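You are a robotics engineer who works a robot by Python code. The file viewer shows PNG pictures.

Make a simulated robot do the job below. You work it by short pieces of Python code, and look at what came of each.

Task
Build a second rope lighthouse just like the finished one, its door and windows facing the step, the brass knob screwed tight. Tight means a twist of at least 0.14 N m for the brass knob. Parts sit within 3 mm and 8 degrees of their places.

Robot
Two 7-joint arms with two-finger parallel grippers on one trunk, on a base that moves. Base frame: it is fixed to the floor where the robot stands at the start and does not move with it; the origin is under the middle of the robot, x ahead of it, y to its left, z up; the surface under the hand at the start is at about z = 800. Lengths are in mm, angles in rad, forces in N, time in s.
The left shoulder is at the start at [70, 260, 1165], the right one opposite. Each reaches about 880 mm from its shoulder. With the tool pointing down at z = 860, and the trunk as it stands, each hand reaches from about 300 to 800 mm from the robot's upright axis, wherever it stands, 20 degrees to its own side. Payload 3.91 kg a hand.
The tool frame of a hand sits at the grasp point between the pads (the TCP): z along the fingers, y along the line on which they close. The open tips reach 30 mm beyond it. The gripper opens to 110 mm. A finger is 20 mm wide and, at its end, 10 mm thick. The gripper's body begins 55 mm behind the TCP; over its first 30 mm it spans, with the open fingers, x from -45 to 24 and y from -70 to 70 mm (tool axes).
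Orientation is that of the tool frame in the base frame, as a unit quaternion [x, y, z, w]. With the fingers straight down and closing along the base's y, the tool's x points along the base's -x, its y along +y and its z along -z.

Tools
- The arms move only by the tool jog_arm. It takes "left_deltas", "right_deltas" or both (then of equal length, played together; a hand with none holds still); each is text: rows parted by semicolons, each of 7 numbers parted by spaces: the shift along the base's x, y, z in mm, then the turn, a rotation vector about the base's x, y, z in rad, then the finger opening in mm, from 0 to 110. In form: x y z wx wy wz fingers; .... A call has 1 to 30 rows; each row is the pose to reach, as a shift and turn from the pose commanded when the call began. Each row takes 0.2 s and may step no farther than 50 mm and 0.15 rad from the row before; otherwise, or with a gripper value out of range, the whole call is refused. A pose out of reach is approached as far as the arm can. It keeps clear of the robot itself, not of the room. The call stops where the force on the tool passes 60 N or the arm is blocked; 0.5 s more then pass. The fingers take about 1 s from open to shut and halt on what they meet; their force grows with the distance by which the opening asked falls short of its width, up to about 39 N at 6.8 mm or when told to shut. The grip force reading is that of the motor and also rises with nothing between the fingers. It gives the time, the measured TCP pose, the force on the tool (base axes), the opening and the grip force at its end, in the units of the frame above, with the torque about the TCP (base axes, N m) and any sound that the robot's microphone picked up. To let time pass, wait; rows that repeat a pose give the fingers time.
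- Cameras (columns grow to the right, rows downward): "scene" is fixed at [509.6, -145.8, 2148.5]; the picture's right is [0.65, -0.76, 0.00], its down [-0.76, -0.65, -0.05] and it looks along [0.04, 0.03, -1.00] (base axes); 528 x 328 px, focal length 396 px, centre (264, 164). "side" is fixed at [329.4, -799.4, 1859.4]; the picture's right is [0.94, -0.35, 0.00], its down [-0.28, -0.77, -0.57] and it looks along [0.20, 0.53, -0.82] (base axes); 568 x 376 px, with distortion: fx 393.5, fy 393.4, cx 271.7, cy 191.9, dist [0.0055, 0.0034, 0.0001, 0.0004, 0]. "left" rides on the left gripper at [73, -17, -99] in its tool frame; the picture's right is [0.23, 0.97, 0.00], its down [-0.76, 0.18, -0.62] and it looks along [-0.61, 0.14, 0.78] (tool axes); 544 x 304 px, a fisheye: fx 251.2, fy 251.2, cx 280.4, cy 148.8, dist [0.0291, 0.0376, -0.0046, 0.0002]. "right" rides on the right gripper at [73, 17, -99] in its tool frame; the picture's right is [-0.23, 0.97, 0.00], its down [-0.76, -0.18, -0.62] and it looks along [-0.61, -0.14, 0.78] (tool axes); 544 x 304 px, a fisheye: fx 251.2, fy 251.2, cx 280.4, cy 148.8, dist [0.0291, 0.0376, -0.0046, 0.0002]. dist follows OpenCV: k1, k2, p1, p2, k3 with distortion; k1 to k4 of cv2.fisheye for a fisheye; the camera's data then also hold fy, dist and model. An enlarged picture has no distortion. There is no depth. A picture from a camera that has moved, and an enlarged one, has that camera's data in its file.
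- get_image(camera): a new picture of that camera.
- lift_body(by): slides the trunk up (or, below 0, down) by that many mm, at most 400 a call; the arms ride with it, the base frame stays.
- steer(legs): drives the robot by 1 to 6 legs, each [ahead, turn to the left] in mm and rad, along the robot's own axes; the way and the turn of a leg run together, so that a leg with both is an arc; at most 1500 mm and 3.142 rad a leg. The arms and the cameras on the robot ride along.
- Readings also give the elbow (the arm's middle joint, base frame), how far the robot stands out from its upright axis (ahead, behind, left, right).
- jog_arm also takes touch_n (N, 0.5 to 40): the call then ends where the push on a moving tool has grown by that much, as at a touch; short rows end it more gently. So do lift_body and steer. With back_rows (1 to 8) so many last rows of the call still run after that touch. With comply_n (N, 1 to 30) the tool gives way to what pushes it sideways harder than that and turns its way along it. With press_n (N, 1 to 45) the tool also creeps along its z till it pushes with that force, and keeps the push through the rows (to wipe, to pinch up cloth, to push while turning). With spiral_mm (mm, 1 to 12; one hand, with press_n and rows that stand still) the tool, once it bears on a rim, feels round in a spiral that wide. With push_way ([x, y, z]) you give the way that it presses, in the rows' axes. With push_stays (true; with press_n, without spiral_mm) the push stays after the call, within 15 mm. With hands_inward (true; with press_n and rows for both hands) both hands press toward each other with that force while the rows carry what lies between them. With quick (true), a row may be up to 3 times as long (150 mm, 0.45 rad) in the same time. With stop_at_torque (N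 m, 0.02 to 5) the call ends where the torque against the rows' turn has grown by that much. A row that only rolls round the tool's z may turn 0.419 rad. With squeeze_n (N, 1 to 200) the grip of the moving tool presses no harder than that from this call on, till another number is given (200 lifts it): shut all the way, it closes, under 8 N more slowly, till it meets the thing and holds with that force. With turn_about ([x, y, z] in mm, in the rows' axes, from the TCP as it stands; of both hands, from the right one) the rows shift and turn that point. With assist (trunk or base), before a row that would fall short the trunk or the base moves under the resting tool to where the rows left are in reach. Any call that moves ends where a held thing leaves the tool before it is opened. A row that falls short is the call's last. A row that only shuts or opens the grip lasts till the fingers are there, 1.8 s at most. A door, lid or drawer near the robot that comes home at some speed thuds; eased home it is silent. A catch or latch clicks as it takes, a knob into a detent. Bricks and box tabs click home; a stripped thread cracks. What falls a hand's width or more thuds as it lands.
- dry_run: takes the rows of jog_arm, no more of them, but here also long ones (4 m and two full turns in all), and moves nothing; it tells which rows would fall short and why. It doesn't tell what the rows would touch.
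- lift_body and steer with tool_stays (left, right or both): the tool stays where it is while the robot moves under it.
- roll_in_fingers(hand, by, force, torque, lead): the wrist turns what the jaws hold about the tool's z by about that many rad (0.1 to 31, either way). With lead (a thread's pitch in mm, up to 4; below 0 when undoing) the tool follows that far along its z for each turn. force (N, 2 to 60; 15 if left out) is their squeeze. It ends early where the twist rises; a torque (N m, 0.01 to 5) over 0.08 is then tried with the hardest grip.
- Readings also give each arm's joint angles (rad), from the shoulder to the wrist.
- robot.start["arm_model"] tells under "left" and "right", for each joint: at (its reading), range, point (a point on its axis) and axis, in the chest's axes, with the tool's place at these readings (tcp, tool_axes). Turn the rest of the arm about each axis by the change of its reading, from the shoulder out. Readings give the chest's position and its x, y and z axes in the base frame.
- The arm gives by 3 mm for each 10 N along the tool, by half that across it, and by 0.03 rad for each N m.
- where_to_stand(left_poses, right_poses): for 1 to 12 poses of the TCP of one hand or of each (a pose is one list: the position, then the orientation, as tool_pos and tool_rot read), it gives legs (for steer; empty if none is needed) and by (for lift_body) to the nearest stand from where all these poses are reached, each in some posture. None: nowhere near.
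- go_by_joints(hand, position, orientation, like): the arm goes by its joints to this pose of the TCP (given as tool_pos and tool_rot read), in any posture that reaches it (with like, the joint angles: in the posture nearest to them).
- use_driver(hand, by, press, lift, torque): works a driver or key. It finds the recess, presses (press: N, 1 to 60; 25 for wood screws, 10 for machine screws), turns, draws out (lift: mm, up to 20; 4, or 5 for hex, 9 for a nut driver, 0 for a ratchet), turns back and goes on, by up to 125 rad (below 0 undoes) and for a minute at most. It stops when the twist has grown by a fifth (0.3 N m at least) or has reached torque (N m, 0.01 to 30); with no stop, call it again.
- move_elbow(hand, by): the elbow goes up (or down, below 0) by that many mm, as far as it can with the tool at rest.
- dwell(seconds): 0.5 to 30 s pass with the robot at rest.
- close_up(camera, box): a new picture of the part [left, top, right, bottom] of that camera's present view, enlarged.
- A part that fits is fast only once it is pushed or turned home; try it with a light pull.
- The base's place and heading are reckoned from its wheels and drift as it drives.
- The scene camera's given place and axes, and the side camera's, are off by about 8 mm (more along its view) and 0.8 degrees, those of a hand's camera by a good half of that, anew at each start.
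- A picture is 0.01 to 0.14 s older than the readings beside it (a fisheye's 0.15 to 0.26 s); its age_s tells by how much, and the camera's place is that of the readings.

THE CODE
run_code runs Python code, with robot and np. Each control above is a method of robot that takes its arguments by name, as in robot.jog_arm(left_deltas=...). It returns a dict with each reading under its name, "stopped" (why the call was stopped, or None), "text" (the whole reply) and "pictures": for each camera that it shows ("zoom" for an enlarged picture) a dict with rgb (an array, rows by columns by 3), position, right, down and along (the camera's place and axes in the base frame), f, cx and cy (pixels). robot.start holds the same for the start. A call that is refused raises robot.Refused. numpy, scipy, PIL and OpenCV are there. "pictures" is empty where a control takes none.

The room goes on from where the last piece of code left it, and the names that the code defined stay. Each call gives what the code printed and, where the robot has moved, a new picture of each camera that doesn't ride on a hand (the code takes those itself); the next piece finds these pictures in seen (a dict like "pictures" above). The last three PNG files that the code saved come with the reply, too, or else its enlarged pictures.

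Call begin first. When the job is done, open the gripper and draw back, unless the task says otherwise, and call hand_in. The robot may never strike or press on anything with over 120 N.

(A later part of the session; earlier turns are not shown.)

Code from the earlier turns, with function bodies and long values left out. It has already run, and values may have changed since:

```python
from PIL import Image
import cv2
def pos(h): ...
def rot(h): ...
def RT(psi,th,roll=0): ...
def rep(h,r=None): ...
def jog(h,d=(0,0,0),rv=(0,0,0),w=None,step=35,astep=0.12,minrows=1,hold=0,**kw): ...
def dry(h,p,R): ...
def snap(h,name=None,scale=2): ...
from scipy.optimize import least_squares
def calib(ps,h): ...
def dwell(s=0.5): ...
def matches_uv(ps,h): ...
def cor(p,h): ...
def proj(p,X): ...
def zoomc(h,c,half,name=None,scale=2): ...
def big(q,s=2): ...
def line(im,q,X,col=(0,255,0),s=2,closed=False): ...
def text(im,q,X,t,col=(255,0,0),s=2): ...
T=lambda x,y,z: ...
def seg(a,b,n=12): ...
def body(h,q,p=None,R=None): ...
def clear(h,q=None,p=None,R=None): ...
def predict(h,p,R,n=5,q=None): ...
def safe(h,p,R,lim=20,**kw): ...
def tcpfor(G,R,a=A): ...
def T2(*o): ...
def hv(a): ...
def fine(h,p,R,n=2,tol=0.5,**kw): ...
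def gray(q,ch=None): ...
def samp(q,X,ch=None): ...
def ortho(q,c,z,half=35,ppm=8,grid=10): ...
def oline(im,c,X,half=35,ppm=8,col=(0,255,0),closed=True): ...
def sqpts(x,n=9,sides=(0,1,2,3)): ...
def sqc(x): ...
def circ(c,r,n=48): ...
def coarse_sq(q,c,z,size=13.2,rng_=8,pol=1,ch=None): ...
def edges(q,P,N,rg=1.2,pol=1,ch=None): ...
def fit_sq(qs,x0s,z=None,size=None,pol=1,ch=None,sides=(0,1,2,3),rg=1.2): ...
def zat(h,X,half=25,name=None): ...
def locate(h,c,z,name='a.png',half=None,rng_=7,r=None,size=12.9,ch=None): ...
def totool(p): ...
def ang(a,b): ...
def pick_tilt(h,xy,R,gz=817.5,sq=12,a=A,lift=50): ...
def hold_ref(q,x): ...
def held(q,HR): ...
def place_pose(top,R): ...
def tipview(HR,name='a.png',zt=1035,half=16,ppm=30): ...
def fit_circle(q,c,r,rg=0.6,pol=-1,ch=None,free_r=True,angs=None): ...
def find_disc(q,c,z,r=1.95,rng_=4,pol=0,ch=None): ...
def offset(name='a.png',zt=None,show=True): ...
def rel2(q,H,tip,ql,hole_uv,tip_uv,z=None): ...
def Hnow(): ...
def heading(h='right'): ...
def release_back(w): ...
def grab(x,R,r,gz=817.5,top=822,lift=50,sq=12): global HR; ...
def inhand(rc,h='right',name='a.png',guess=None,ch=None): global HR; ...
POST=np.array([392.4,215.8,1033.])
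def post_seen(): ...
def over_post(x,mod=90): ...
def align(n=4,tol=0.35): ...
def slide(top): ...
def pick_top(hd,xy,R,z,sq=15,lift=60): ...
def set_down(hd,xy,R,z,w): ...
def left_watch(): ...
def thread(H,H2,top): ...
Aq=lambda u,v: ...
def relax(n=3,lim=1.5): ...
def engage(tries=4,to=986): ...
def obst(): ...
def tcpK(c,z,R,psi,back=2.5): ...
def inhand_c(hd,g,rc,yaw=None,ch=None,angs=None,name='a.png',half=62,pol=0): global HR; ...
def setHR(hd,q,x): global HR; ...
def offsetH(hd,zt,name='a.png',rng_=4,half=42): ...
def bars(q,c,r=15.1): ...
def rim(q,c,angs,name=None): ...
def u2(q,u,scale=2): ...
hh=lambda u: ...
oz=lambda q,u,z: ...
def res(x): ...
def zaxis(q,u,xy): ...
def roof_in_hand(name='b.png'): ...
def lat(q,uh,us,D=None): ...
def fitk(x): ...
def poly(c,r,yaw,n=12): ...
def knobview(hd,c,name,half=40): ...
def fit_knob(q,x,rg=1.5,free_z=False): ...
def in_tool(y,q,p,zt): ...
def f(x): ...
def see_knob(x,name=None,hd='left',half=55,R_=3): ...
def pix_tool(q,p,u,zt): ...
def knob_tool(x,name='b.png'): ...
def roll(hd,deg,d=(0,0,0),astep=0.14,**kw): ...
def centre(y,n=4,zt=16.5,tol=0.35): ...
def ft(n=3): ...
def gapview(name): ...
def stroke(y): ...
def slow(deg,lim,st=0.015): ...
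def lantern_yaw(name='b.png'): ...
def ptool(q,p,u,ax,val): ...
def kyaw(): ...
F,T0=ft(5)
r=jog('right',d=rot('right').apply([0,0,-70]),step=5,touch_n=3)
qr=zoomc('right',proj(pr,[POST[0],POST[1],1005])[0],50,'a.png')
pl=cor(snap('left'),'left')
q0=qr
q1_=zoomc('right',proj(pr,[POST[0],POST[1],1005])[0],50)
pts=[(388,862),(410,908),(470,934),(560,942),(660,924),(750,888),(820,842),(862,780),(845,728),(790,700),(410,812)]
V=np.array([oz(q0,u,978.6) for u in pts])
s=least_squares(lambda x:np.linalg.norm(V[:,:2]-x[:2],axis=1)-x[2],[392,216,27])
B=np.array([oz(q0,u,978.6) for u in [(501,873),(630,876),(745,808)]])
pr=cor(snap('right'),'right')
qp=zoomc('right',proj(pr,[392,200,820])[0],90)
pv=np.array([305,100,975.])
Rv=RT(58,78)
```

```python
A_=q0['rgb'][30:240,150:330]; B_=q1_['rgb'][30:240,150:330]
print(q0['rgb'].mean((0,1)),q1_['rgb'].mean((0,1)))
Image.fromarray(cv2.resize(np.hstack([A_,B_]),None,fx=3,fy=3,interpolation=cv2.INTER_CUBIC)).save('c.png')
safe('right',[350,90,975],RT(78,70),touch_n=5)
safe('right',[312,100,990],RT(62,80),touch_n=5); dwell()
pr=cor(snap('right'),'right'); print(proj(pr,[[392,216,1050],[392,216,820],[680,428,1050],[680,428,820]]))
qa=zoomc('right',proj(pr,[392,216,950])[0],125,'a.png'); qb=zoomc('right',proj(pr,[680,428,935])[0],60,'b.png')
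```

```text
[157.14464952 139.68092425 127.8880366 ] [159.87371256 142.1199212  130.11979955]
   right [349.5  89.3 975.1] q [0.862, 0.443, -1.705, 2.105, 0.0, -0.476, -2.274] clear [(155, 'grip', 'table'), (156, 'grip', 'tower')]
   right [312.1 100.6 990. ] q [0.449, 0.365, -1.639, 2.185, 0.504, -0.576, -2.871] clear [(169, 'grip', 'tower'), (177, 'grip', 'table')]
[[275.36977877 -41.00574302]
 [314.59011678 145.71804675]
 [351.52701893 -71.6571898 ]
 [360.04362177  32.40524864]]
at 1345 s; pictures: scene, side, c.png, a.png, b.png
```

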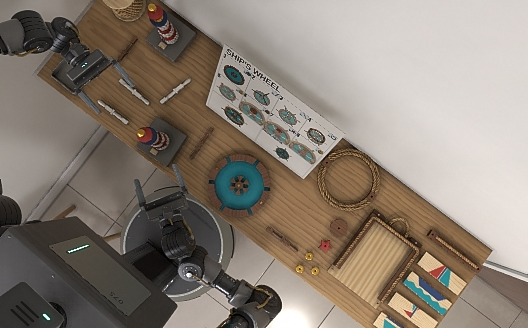

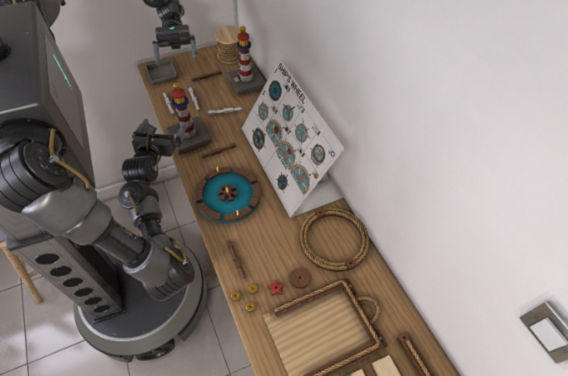

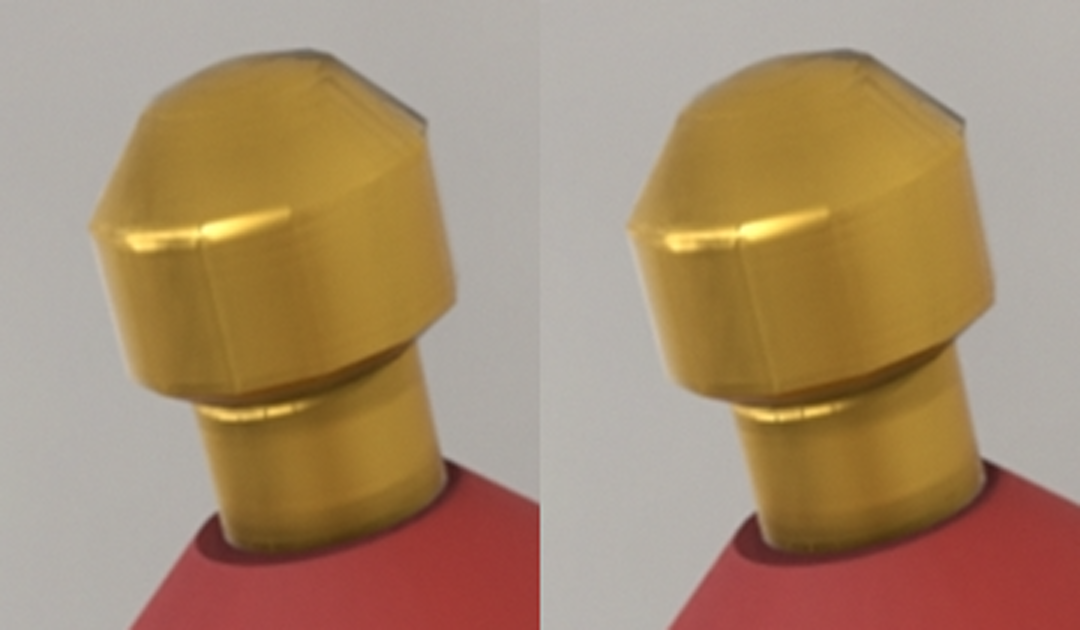

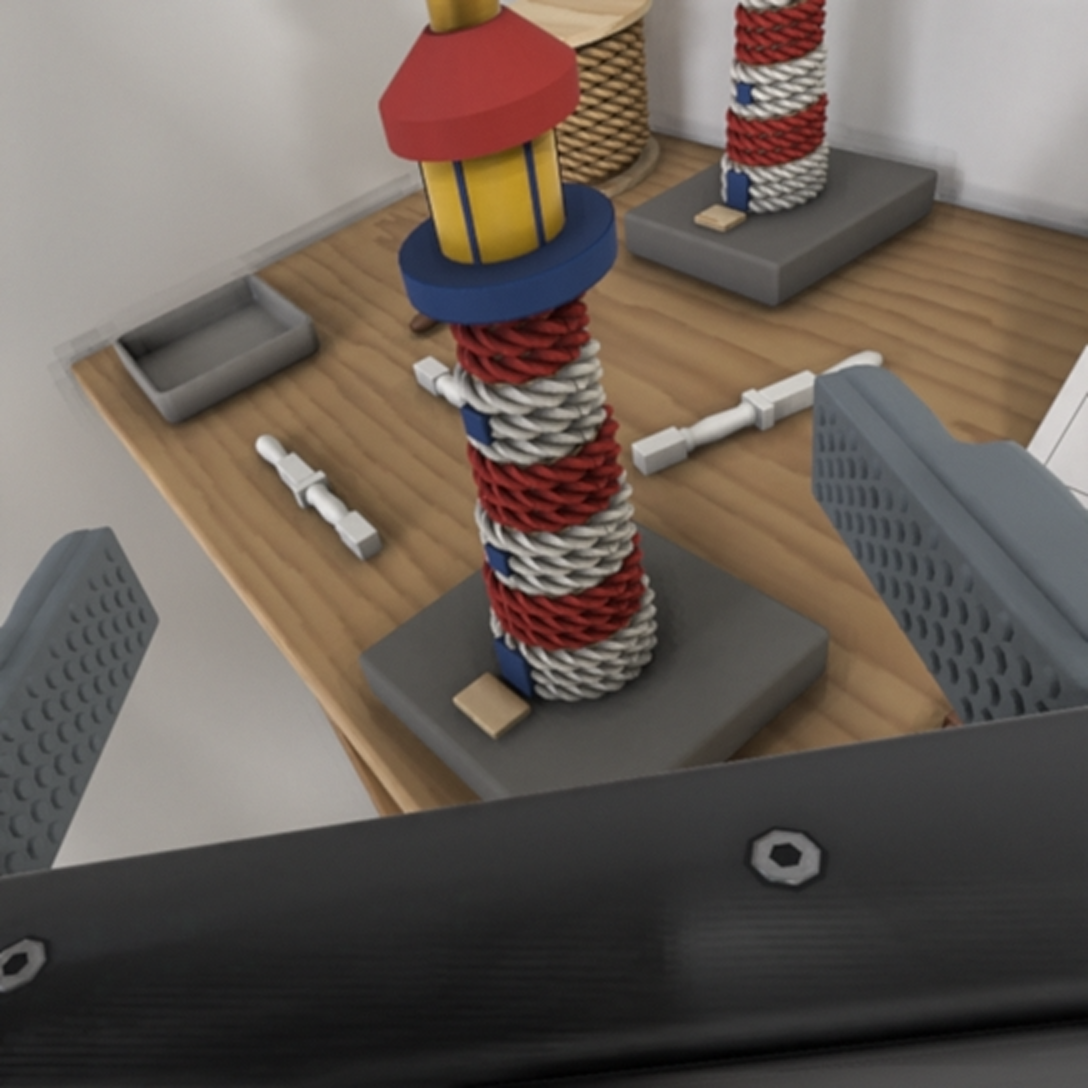

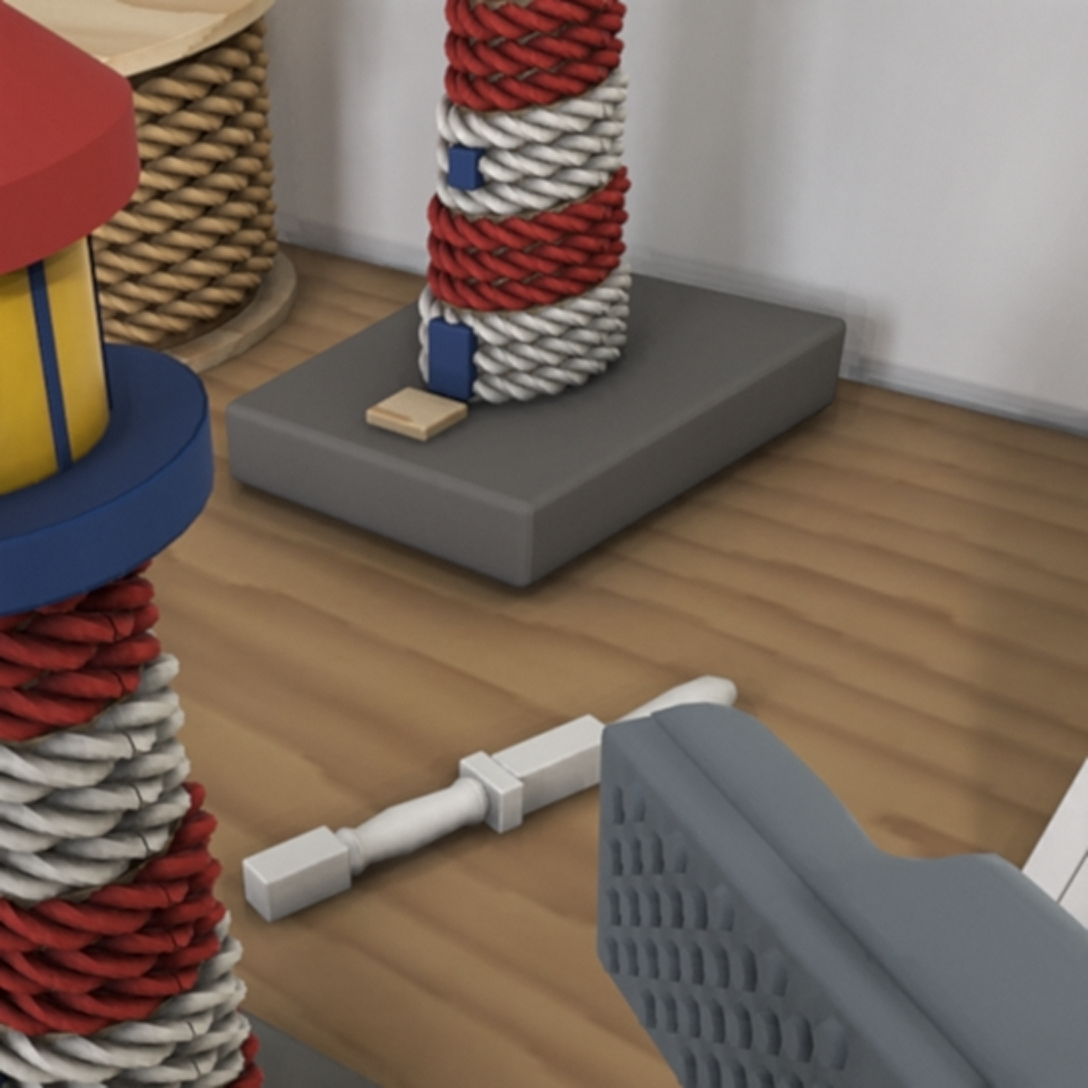

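```python
safe('right',[340,20,1040],RT(72,92),touch_n=5); dwell()
pr=cor(snap('right'),'right'); print(proj(pr,[[392,216,1050],[392,216,820],[680,428,1050],[680,428,820]]))
qa=zoomc('right',proj(pr,[420,240,960])[0],110,'a.png'); qb=zoomc('right',proj(pr,[680,428,1000])[0],30,'b.png')
safe('right',[400,-120,1060],RT(70,65))
safe('left',[450,410,1100],RT(-90,60)); dwell(); rep('left'); rep('right')
```

```text
right [ 342.4   19.7 1038.5] q [0.656, 0.66, -1.648, 2.253, 0.339, -0.173, -2.567] clear [(166, 'fore', 'table'), (174, 'wrist', 'table')]
[[268.6741539   33.93432148]
 [302.85329047 175.55880324]
 [365.89388939  -5.95817414]
 [373.28073535  84.77774254]]
   right [ 399.  -121.5 1058.9] q [1.143, 1.054, -1.663, 2.388, -0.185, -0.257, -1.981] clear [(244, 'grip', 'table'), (261, 'neck', 'table')]
   left [ 450.2  410.6 1099.1] q [1.77, 1.323, -2.0, 1.632, -0.833, 1.012, -2.555] clear [(29, 'upper', 'lwall'), (39, 'fore', 'lwall')]
left pos [ 449.9  410.5 1099.3] F [0.1, -0.1, -0.1] T [-0.01, 0.04, 0.02] w 109.9 g 0.0 q [1.768, 1.325, -1.998, 1.634, -0.831, 1.011, -2.553] elb [189.0, 619.7, 1317.5] stop: None
right pos [ 399.3 -121.5 1059.3] F [0.8, 0.6, -0.7] T [0.03, 0.0, -0.01] w 109.8 g 0.0 q [1.145, 1.054, -1.663, 2.388, -0.185, -0.257, -1.981] elb [263.5, -573.9, 1213.8] stop: None
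at 1353 s; pictures: scene, side, a.png, b.png
```

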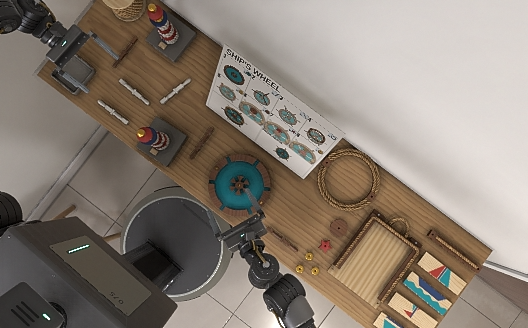

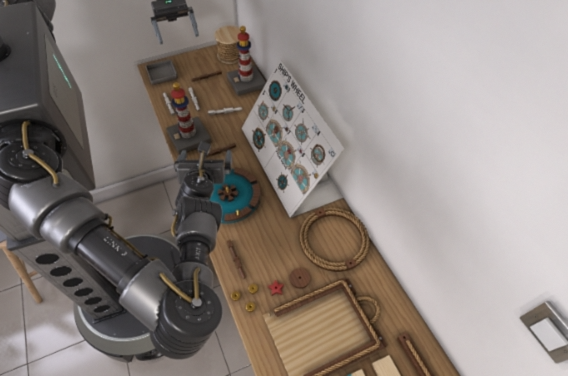

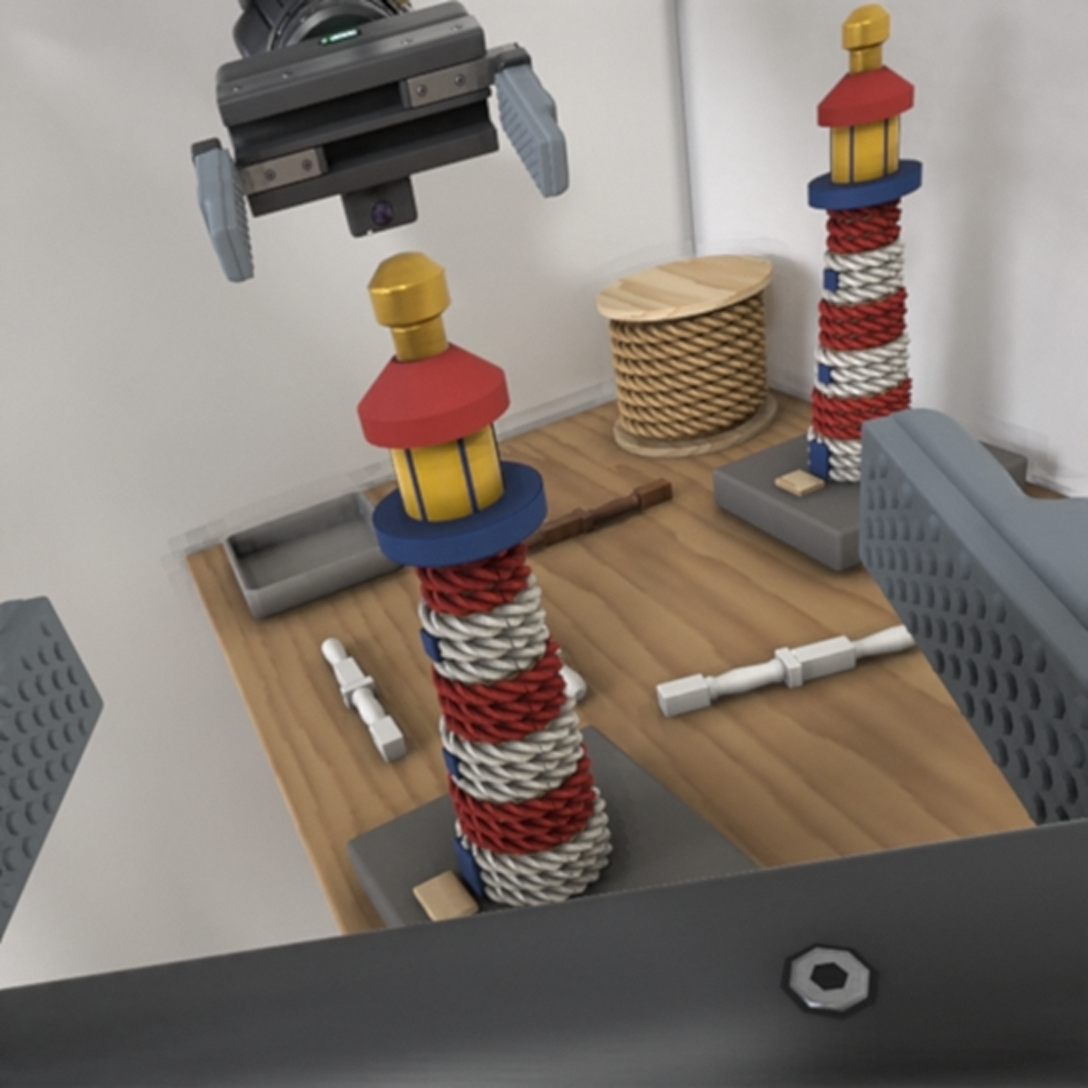

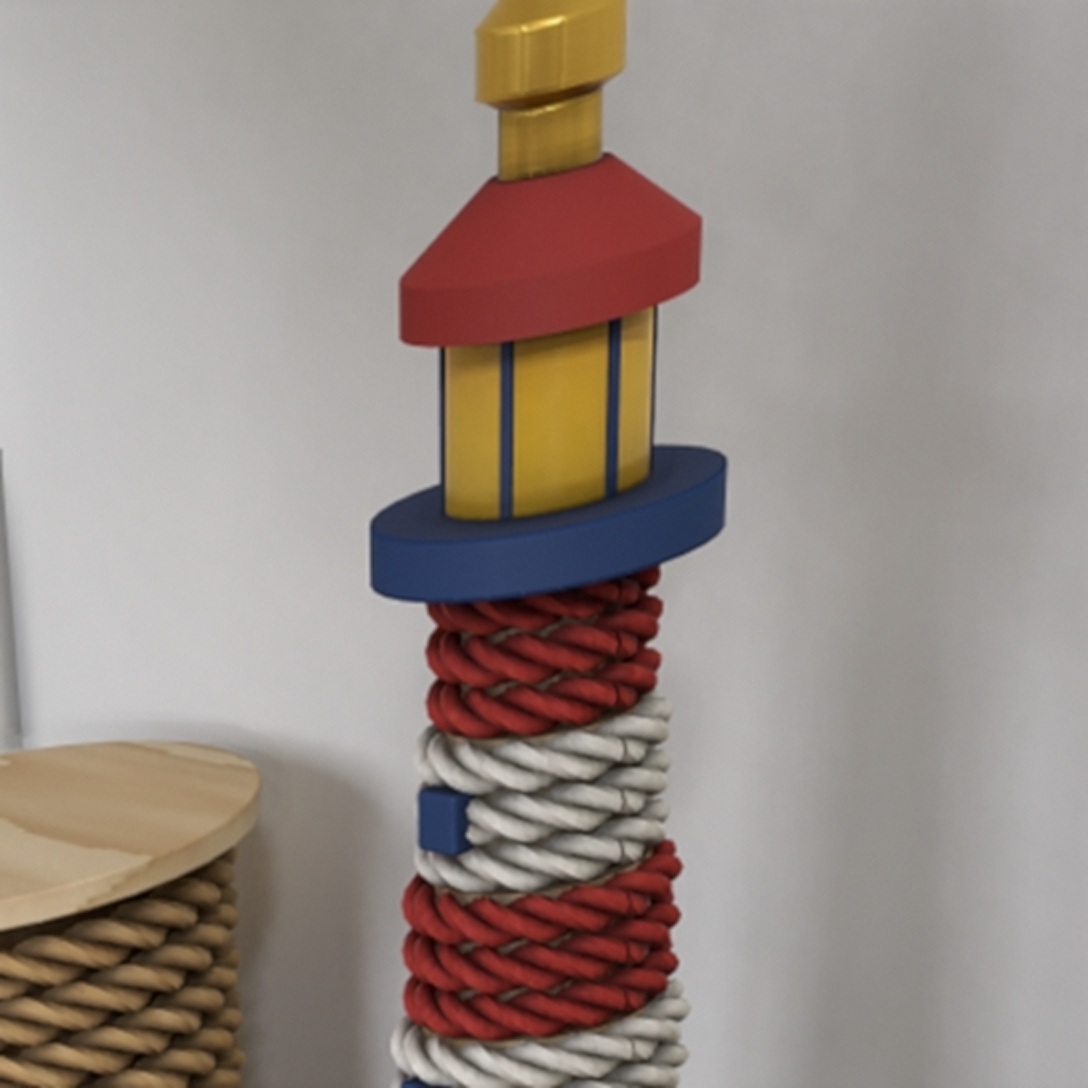

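Request:
hand_in()

```text
Handed in.
```

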